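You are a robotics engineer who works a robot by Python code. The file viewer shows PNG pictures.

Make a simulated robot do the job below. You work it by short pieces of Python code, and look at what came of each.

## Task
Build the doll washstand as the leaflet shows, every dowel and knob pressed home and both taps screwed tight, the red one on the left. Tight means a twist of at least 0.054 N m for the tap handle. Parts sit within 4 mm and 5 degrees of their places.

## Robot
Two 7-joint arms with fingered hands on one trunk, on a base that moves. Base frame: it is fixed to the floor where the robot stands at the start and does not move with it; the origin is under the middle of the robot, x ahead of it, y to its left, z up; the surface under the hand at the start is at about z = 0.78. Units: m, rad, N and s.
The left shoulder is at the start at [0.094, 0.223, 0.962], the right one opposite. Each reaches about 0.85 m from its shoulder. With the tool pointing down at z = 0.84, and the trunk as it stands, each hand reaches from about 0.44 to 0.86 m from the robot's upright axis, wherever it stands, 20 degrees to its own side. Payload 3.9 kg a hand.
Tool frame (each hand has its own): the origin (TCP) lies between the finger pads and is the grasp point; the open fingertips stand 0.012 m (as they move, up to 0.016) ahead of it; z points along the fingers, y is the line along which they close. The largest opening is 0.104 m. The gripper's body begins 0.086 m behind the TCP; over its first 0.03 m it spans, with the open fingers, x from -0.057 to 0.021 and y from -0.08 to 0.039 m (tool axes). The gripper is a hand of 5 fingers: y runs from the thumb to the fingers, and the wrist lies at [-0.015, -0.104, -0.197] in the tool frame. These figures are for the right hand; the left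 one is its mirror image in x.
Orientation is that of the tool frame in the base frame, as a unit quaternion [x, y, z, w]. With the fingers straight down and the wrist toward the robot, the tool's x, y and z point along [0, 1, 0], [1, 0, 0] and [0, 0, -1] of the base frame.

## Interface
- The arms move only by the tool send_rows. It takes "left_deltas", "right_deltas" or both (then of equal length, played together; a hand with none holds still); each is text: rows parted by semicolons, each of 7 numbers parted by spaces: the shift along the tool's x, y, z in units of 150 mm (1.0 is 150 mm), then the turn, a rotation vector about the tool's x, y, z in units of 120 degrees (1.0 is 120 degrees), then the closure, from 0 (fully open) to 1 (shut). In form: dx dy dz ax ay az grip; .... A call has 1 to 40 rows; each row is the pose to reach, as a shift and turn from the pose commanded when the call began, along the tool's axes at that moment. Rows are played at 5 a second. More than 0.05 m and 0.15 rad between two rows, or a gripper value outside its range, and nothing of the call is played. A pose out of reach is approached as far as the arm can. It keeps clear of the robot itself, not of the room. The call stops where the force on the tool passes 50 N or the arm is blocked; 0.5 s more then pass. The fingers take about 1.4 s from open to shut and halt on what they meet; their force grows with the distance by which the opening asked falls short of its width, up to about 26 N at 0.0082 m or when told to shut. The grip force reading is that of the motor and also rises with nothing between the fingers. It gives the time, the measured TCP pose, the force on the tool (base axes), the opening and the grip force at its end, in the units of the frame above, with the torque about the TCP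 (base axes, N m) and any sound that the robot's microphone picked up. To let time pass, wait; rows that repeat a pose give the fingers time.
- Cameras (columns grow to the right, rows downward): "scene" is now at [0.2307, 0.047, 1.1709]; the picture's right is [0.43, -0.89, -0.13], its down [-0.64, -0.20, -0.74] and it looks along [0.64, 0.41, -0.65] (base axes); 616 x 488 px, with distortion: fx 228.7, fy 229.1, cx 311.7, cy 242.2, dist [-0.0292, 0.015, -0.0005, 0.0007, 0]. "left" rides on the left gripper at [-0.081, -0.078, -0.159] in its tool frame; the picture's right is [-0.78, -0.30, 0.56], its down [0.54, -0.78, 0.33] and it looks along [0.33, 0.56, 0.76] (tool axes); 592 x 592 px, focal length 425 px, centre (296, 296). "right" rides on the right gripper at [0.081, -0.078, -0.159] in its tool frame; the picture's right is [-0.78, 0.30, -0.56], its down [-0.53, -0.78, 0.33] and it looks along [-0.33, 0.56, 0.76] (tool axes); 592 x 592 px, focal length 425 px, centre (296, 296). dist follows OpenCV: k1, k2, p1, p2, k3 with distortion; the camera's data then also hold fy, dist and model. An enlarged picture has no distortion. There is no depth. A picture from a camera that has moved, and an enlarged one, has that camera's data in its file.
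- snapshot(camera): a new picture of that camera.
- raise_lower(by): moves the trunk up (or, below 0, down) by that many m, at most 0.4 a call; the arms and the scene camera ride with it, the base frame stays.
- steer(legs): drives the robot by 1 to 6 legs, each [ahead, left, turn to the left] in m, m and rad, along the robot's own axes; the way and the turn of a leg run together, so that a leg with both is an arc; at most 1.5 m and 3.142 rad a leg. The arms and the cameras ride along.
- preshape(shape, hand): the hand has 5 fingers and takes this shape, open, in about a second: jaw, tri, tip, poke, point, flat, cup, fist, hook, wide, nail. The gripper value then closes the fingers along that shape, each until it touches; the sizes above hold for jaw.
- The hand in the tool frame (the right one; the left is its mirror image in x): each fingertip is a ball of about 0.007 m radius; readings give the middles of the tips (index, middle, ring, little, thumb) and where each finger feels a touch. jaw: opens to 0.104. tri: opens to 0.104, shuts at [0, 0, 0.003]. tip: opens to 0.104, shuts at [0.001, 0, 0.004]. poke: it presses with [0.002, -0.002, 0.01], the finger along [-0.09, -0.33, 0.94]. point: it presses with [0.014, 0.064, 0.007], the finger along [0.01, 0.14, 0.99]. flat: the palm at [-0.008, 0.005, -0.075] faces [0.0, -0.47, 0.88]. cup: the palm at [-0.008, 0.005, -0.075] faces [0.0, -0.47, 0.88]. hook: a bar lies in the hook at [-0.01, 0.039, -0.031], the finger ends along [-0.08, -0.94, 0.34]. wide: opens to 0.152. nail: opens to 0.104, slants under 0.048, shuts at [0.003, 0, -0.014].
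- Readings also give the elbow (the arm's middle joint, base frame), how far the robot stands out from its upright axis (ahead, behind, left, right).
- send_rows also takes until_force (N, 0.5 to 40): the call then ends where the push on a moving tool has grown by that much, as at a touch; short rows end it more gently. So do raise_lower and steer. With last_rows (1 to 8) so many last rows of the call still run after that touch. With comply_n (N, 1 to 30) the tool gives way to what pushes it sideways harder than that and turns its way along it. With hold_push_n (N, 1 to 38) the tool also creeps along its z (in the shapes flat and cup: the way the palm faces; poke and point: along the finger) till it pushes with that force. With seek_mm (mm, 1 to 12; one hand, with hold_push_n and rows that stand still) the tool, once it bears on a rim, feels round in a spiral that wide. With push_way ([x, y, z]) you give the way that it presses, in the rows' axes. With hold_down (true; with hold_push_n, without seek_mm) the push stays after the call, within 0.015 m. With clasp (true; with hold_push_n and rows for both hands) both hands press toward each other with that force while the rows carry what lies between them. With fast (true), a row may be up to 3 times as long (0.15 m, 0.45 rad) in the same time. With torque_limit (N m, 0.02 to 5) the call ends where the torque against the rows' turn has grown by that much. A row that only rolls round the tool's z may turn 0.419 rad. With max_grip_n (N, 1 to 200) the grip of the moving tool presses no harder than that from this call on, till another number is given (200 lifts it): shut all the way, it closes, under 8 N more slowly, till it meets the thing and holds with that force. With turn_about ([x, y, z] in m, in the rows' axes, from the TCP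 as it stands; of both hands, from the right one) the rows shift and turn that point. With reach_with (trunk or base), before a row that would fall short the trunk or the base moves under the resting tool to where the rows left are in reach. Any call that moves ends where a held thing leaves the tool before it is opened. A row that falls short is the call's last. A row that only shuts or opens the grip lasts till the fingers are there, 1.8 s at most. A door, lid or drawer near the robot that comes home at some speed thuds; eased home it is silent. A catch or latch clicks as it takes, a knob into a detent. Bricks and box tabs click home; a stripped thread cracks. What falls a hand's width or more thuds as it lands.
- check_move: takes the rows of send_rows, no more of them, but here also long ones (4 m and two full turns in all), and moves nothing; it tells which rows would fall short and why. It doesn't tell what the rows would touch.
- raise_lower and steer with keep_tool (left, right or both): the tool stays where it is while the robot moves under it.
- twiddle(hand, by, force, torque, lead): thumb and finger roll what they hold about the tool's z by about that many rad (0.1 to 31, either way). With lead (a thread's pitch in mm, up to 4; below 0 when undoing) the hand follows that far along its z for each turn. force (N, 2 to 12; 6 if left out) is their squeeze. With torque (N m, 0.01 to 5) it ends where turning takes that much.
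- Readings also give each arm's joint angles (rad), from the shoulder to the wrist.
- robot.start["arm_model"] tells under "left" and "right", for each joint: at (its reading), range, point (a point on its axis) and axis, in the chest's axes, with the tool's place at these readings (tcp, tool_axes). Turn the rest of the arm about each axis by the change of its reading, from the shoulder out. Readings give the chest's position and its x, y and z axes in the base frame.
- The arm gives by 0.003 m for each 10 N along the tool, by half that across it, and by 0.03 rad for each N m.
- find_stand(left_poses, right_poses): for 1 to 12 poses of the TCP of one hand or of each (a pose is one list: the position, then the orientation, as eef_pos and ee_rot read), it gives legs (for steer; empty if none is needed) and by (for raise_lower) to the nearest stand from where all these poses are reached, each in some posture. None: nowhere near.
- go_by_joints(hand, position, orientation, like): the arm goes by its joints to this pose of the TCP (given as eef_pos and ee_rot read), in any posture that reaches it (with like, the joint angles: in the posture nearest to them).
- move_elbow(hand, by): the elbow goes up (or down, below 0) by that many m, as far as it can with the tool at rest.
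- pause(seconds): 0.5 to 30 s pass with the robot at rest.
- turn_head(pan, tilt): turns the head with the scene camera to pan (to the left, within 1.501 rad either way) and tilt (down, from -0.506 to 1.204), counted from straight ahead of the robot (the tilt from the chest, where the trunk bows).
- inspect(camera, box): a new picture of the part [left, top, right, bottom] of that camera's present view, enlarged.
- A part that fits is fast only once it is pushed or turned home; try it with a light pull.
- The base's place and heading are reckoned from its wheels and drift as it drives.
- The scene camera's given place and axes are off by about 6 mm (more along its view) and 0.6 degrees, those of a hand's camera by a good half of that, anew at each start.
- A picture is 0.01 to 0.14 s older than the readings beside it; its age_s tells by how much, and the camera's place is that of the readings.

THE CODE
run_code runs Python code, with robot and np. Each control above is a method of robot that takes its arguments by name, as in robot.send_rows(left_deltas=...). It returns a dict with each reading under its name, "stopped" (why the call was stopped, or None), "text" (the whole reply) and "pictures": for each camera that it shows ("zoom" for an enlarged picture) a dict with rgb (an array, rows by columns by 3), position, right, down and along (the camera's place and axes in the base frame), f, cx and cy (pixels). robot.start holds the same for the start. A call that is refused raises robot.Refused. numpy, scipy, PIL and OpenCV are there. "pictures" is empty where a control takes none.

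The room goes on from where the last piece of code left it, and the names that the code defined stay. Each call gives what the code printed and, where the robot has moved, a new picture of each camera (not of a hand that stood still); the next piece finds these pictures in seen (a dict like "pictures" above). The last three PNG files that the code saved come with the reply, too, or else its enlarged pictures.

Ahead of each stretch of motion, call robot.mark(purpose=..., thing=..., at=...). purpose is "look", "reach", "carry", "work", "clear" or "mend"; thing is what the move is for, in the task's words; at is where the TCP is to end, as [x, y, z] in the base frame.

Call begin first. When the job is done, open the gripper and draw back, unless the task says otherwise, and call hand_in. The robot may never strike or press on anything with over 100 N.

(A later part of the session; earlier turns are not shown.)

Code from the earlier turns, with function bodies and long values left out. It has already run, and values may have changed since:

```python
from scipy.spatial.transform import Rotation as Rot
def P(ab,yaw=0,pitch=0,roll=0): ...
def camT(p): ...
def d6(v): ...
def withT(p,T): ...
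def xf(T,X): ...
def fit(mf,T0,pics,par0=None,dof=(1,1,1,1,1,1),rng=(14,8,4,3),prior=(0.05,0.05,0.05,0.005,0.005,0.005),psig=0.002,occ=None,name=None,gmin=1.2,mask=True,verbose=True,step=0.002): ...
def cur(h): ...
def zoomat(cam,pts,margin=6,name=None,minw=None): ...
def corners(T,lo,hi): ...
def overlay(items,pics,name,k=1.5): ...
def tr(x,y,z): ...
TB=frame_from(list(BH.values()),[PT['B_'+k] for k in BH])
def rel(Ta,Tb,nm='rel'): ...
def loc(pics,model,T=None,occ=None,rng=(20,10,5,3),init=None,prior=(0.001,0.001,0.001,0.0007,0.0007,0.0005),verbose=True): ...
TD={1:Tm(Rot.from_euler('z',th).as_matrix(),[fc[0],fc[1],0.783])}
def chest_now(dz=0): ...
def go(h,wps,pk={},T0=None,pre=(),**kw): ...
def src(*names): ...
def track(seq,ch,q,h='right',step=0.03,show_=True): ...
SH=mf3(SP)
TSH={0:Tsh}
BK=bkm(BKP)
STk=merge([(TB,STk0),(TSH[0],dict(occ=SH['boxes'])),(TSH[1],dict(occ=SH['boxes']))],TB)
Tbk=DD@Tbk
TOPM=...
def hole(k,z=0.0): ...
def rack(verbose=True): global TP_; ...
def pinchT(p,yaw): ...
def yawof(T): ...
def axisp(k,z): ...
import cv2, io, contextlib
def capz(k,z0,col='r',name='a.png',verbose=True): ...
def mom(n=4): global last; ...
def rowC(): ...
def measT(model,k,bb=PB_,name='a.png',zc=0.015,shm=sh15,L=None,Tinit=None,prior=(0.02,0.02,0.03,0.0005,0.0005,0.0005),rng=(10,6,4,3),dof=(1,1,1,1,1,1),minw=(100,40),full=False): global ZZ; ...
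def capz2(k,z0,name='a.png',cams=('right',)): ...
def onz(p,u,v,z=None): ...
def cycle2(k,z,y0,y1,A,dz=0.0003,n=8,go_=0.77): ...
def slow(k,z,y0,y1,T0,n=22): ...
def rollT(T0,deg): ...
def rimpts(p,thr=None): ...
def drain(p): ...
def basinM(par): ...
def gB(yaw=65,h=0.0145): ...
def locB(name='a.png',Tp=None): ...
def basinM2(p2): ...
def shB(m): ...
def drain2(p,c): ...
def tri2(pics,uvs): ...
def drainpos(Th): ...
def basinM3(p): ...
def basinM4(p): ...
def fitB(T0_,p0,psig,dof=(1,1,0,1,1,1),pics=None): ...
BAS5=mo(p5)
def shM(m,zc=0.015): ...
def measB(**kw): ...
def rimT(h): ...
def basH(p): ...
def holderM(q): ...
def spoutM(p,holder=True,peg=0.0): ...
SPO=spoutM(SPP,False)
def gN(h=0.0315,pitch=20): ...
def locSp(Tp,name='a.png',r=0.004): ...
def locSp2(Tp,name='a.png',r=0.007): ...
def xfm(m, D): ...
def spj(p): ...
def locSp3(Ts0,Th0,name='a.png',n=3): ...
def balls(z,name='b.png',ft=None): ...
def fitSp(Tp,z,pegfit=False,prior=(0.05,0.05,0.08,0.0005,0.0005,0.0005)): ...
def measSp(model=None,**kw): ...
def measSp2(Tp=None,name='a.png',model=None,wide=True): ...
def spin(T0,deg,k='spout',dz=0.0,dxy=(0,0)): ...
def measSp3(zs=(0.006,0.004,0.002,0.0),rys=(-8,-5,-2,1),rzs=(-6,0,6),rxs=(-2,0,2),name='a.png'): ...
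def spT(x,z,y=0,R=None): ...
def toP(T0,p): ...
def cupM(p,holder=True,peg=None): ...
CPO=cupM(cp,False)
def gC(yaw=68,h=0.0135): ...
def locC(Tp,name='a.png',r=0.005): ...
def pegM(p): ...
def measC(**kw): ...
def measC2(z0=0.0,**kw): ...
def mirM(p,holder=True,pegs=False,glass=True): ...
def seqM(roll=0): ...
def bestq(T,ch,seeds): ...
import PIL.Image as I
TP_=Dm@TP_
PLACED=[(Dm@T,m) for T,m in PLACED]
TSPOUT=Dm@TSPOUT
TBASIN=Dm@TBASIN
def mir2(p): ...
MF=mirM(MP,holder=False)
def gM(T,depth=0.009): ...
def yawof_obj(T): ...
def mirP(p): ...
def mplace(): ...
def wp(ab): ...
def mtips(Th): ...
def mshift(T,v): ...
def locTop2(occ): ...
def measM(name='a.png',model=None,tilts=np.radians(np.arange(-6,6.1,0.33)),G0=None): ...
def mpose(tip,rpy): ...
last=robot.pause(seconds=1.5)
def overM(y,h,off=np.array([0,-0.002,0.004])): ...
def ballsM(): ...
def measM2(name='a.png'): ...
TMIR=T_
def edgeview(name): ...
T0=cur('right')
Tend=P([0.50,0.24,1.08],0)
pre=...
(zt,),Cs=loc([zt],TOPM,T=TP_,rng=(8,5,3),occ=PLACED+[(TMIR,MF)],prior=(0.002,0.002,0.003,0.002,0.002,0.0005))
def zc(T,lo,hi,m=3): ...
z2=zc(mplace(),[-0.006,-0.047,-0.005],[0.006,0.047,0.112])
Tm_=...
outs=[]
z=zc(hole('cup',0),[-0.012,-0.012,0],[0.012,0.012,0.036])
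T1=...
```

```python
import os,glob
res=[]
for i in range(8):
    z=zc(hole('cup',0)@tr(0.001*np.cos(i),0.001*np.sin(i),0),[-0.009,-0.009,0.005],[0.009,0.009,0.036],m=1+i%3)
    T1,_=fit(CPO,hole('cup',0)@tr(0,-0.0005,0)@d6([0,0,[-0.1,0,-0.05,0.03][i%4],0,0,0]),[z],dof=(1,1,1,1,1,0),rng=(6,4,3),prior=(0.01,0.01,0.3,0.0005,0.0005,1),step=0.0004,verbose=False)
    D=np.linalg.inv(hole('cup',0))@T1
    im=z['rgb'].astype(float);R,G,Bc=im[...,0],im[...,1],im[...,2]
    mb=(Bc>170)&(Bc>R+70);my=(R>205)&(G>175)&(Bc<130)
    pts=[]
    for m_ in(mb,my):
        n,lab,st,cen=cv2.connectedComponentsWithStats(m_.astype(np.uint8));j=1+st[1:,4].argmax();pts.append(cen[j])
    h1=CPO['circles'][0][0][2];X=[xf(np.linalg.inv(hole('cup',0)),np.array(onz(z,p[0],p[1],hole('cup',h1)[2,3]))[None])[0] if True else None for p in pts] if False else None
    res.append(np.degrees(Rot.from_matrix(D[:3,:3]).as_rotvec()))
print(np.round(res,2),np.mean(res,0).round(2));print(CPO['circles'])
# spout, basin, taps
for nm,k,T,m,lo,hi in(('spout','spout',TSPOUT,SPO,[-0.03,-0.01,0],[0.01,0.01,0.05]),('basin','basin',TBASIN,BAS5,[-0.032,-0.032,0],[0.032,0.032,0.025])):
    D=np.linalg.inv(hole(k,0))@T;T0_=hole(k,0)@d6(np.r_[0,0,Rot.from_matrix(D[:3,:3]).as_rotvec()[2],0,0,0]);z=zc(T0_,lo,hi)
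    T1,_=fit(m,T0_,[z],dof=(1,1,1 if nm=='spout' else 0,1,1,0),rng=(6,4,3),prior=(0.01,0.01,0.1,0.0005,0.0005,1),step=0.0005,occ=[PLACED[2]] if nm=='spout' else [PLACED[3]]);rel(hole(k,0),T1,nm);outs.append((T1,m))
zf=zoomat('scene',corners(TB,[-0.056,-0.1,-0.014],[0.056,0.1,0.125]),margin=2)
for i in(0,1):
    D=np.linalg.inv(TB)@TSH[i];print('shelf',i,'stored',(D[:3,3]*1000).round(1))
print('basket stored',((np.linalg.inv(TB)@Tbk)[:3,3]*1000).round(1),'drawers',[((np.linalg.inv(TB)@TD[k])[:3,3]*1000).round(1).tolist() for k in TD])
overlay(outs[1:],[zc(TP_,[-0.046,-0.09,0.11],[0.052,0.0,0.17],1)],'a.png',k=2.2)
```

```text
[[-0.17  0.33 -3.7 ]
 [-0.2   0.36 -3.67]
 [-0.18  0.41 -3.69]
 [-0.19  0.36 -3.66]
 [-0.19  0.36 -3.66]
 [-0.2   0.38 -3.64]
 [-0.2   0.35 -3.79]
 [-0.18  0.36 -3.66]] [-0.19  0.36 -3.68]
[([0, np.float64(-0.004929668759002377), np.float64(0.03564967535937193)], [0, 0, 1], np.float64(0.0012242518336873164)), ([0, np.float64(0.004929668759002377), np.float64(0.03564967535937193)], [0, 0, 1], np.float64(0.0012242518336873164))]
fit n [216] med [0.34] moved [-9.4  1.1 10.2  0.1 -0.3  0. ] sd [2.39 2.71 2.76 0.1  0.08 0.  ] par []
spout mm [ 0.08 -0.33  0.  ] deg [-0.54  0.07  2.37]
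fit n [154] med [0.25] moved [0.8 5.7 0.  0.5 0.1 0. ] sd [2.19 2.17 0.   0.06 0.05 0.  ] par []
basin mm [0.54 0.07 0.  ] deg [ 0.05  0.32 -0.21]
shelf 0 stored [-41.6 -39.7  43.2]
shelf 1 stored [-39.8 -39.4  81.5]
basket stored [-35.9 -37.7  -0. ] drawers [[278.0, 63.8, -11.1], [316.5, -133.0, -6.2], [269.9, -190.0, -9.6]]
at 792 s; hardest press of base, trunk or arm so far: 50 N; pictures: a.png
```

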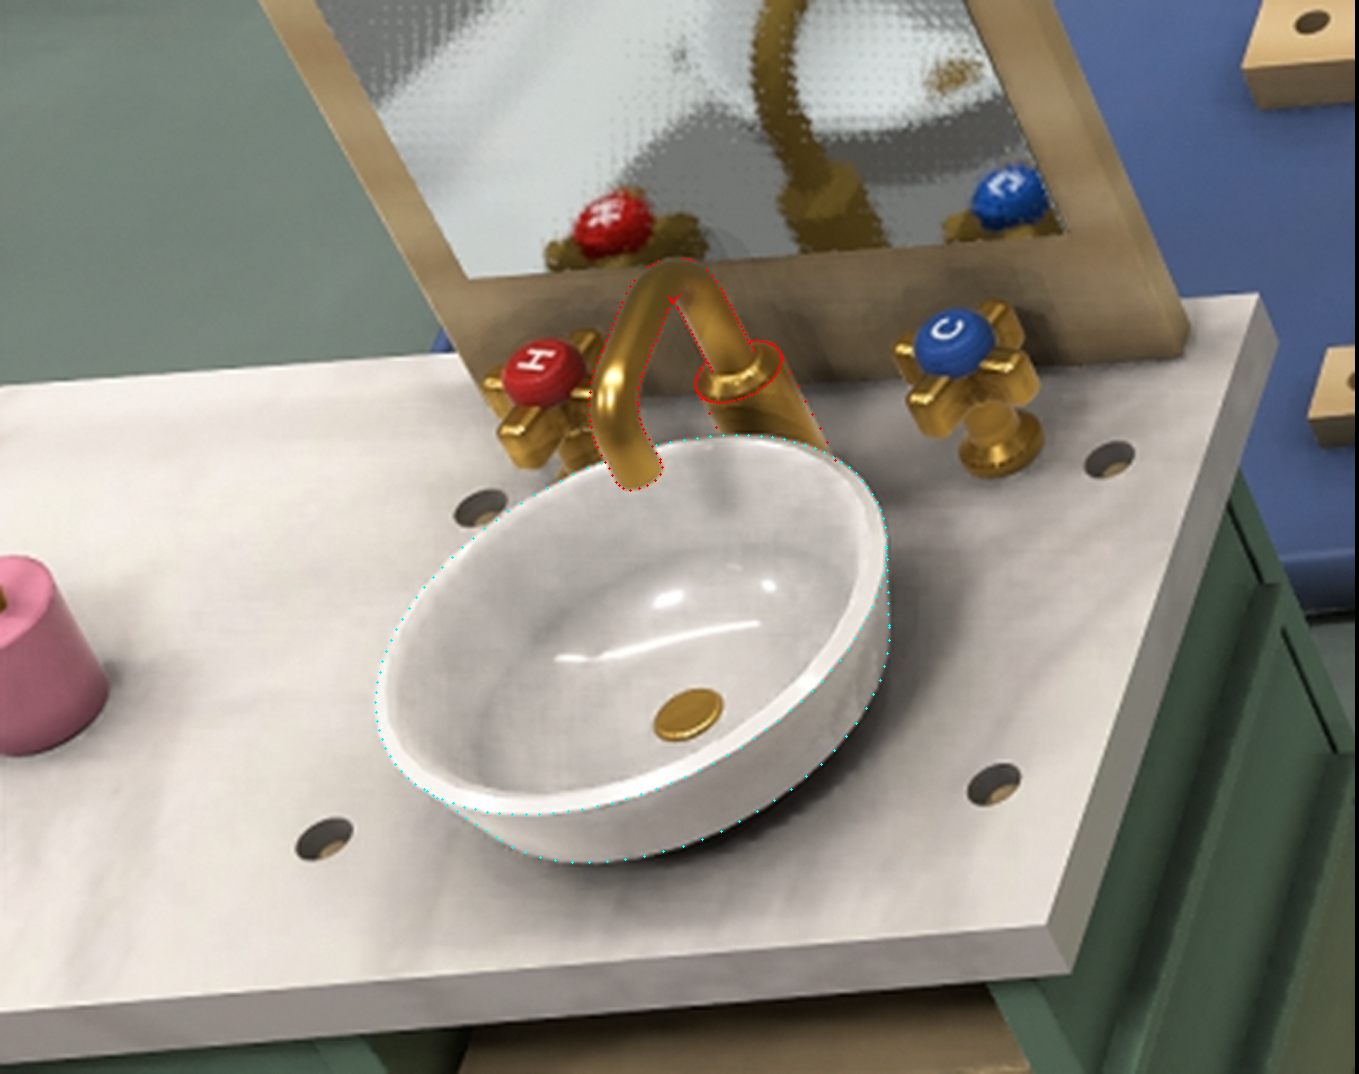

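```python
zf=zoomat('scene',corners(TB,[-0.056,-0.1,-0.014],[0.056,0.1,0.125]),margin=2)
(zf,),Cf=loc([zf],STk,rng=(8,5,3),occ=PLACED+[(TMIR,MF)])
z=zoomat('scene',corners(TB,[-0.045,-0.085,0],[-0.02,0.0,0.11]),margin=2);z=withT(z,Cf@camT(z))
items=[]
for nm,T,m,oc in(('shelf0',TSH[0],SH,[(TSH[1],SH)]),('shelf1',TSH[1],SH,[]),('basket',Tbk,BK,[(TSH[0],SH),(TSH[1],SH)])):
    T1,_=fit(m,T,[z],dof=(0,0,1,1,1,0),rng=(8,5,3),step=0.001,gmin=0.8,prior=(1,1,0.02,0.002,0.001,1),occ=[(TB,STk),(TP_,TOPM)]+oc);rel(TB,T1,nm+' in TB');items.append((T1,m))
overlay(items+[(TB,STk)],[z],'a.png',k=2)
zd=zoomat('scene',corners(TB,[-0.06,-0.005,0],[-0.035,0.09,0.12]),margin=2);zd=withT(zd,Cf@camT(zd));overlay([(TB,STk)],[zd],'b.png',k=2)
print(STk['boxes'])
r=robot.inspect(camera='scene',box=[0,322,95,385]);I.fromarray(r['pictures']['zoom']['rgb']).resize((1500,int(1500*r['pictures']['zoom']['rgb'].shape[0]/r['pictures']['zoom']['rgb'].shape[1])),I.LANCZOS).save('c.png')
```

```text
fit n [1299] med [0.25] moved [ 0.8 -2.1 -1.  -0.2  0.1  0.7] sd [0.45 0.52 0.55 0.11 0.12 0.17] par []
fit n [161] med [0.79] moved [ 0.   0.   0.4  0.9 -0.3  0. ] sd [0.   0.   2.15 0.06 0.06 0.  ] par []
shelf0 in TB mm [-40.72 -39.97  43.2 ] deg [0.   0.   0.68]
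fit n [94] med [0.7] moved [ 0.   0.  15.9  0.7 -0.4  0. ] sd [0.   0.   2.81 0.07 0.08 0.  ] par []
shelf1 in TB mm [-39.08 -39.82  81.5 ] deg [0.   0.   1.83]
fit n [185] med [0.22] moved [ 0.   0.  -3.  -0.4 -0.8  0. ] sd [0.   0.   1.5  0.03 0.04 0.  ] par []
basket in TB mm [-36.26 -38.52  -0.  ] deg [0.   0.   0.86]
[(array([-0.0399, -0.0029,  0.0001]), array([0.0399, 0.0029, 0.1099])), (array([-0.046, -0.09 ,  0.11 ]), array([0.052, 0.09 , 0.12 ]))]
at 792 s; hardest press of base, trunk or arm so far: 50 N; pictures: a.png, b.png, c.png
```

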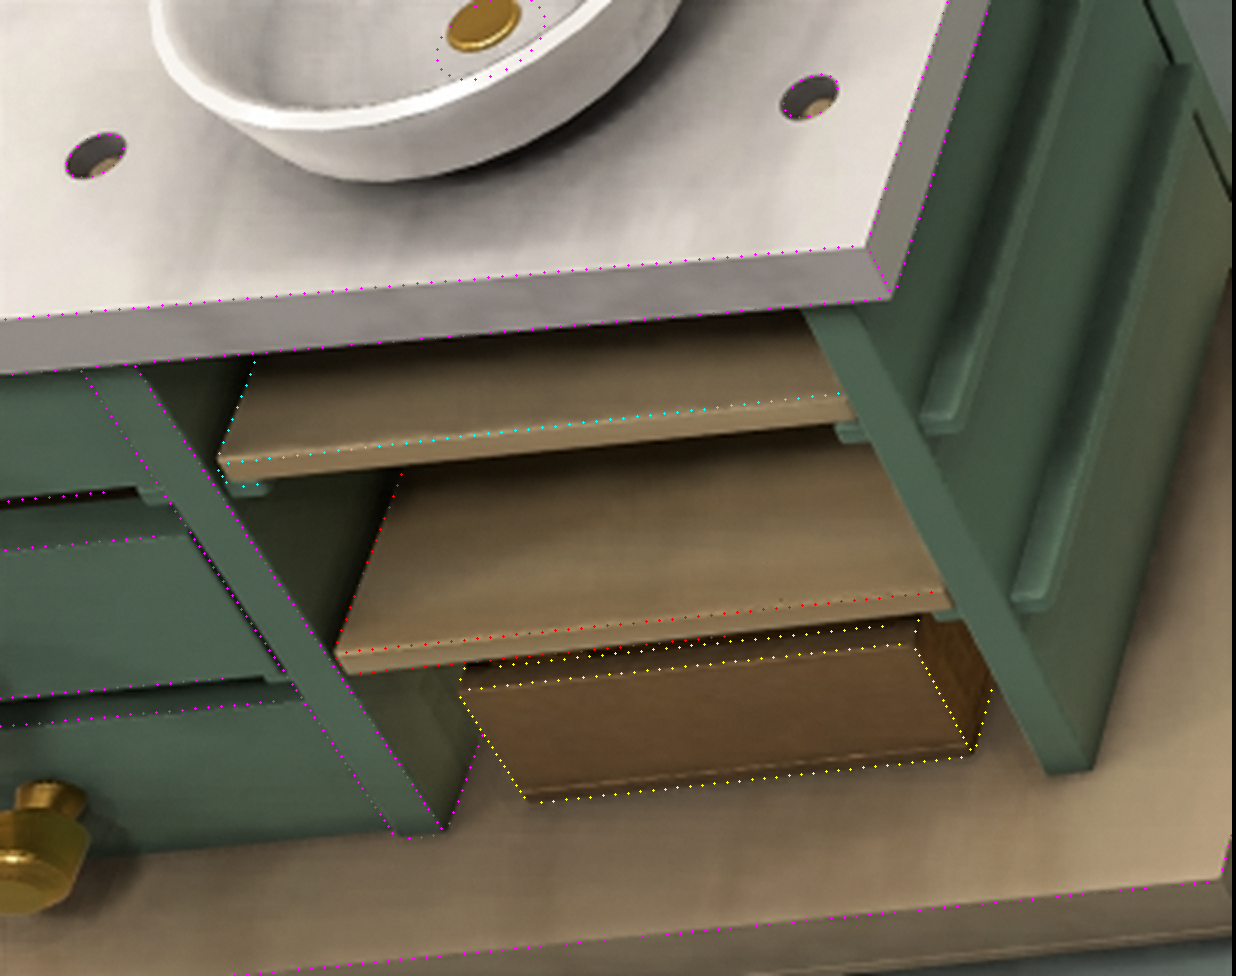

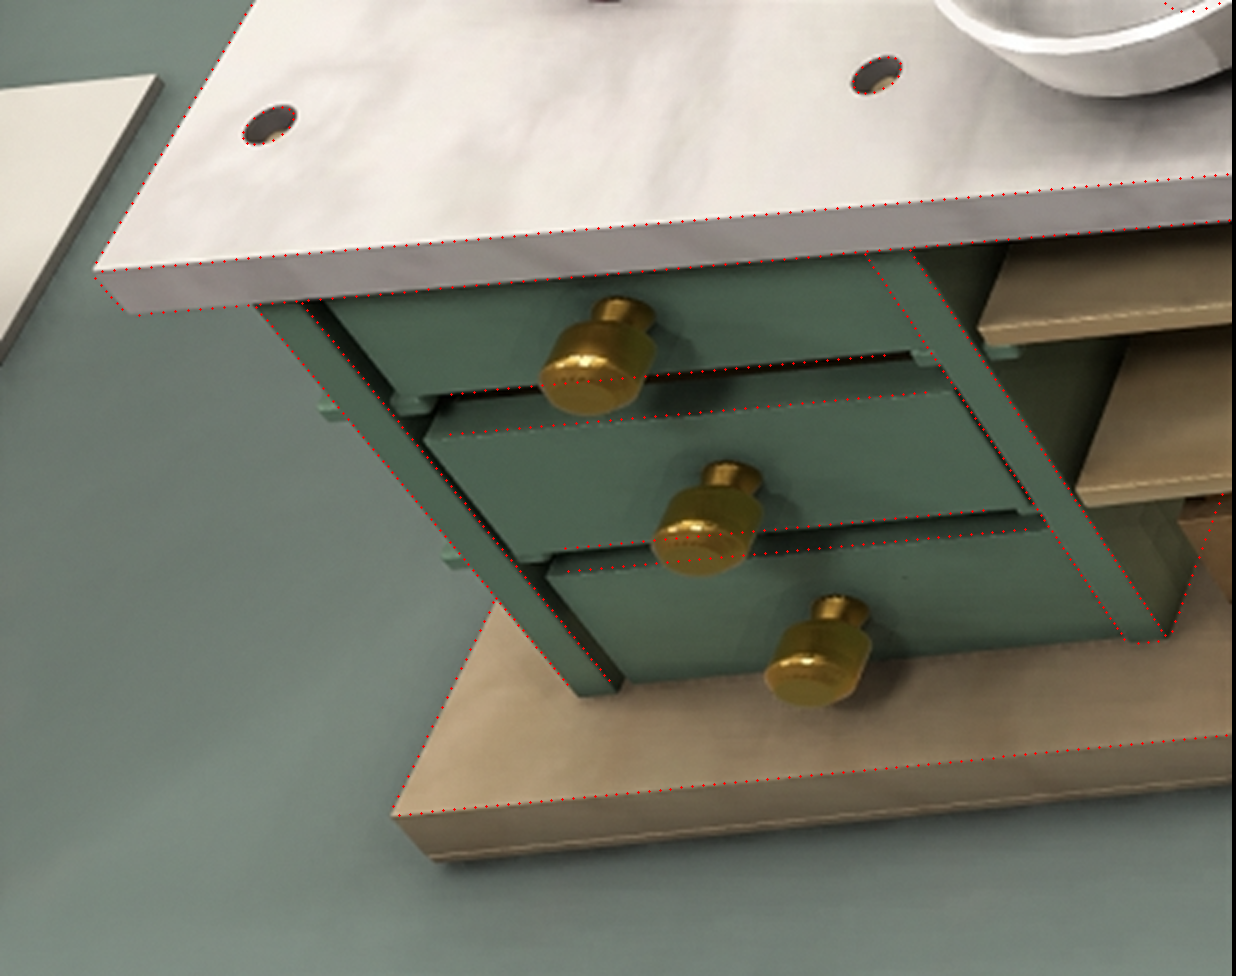

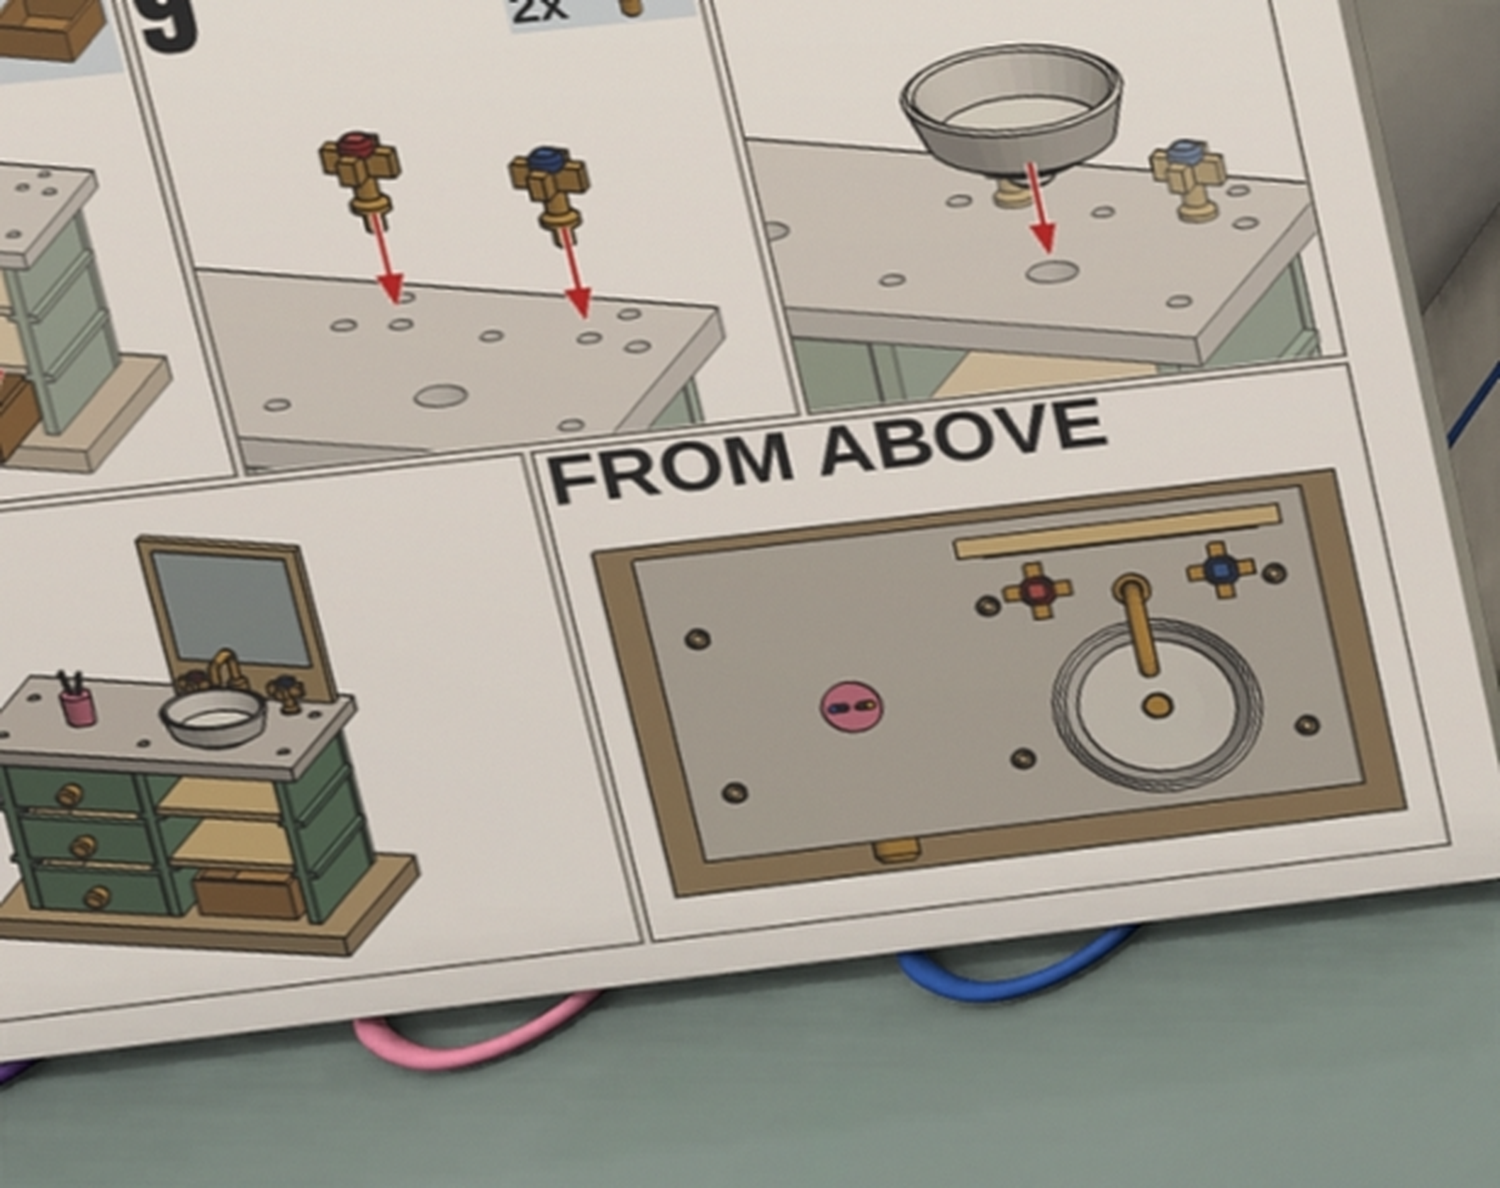

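Request:
hand_in()

```text
Handed in.
```

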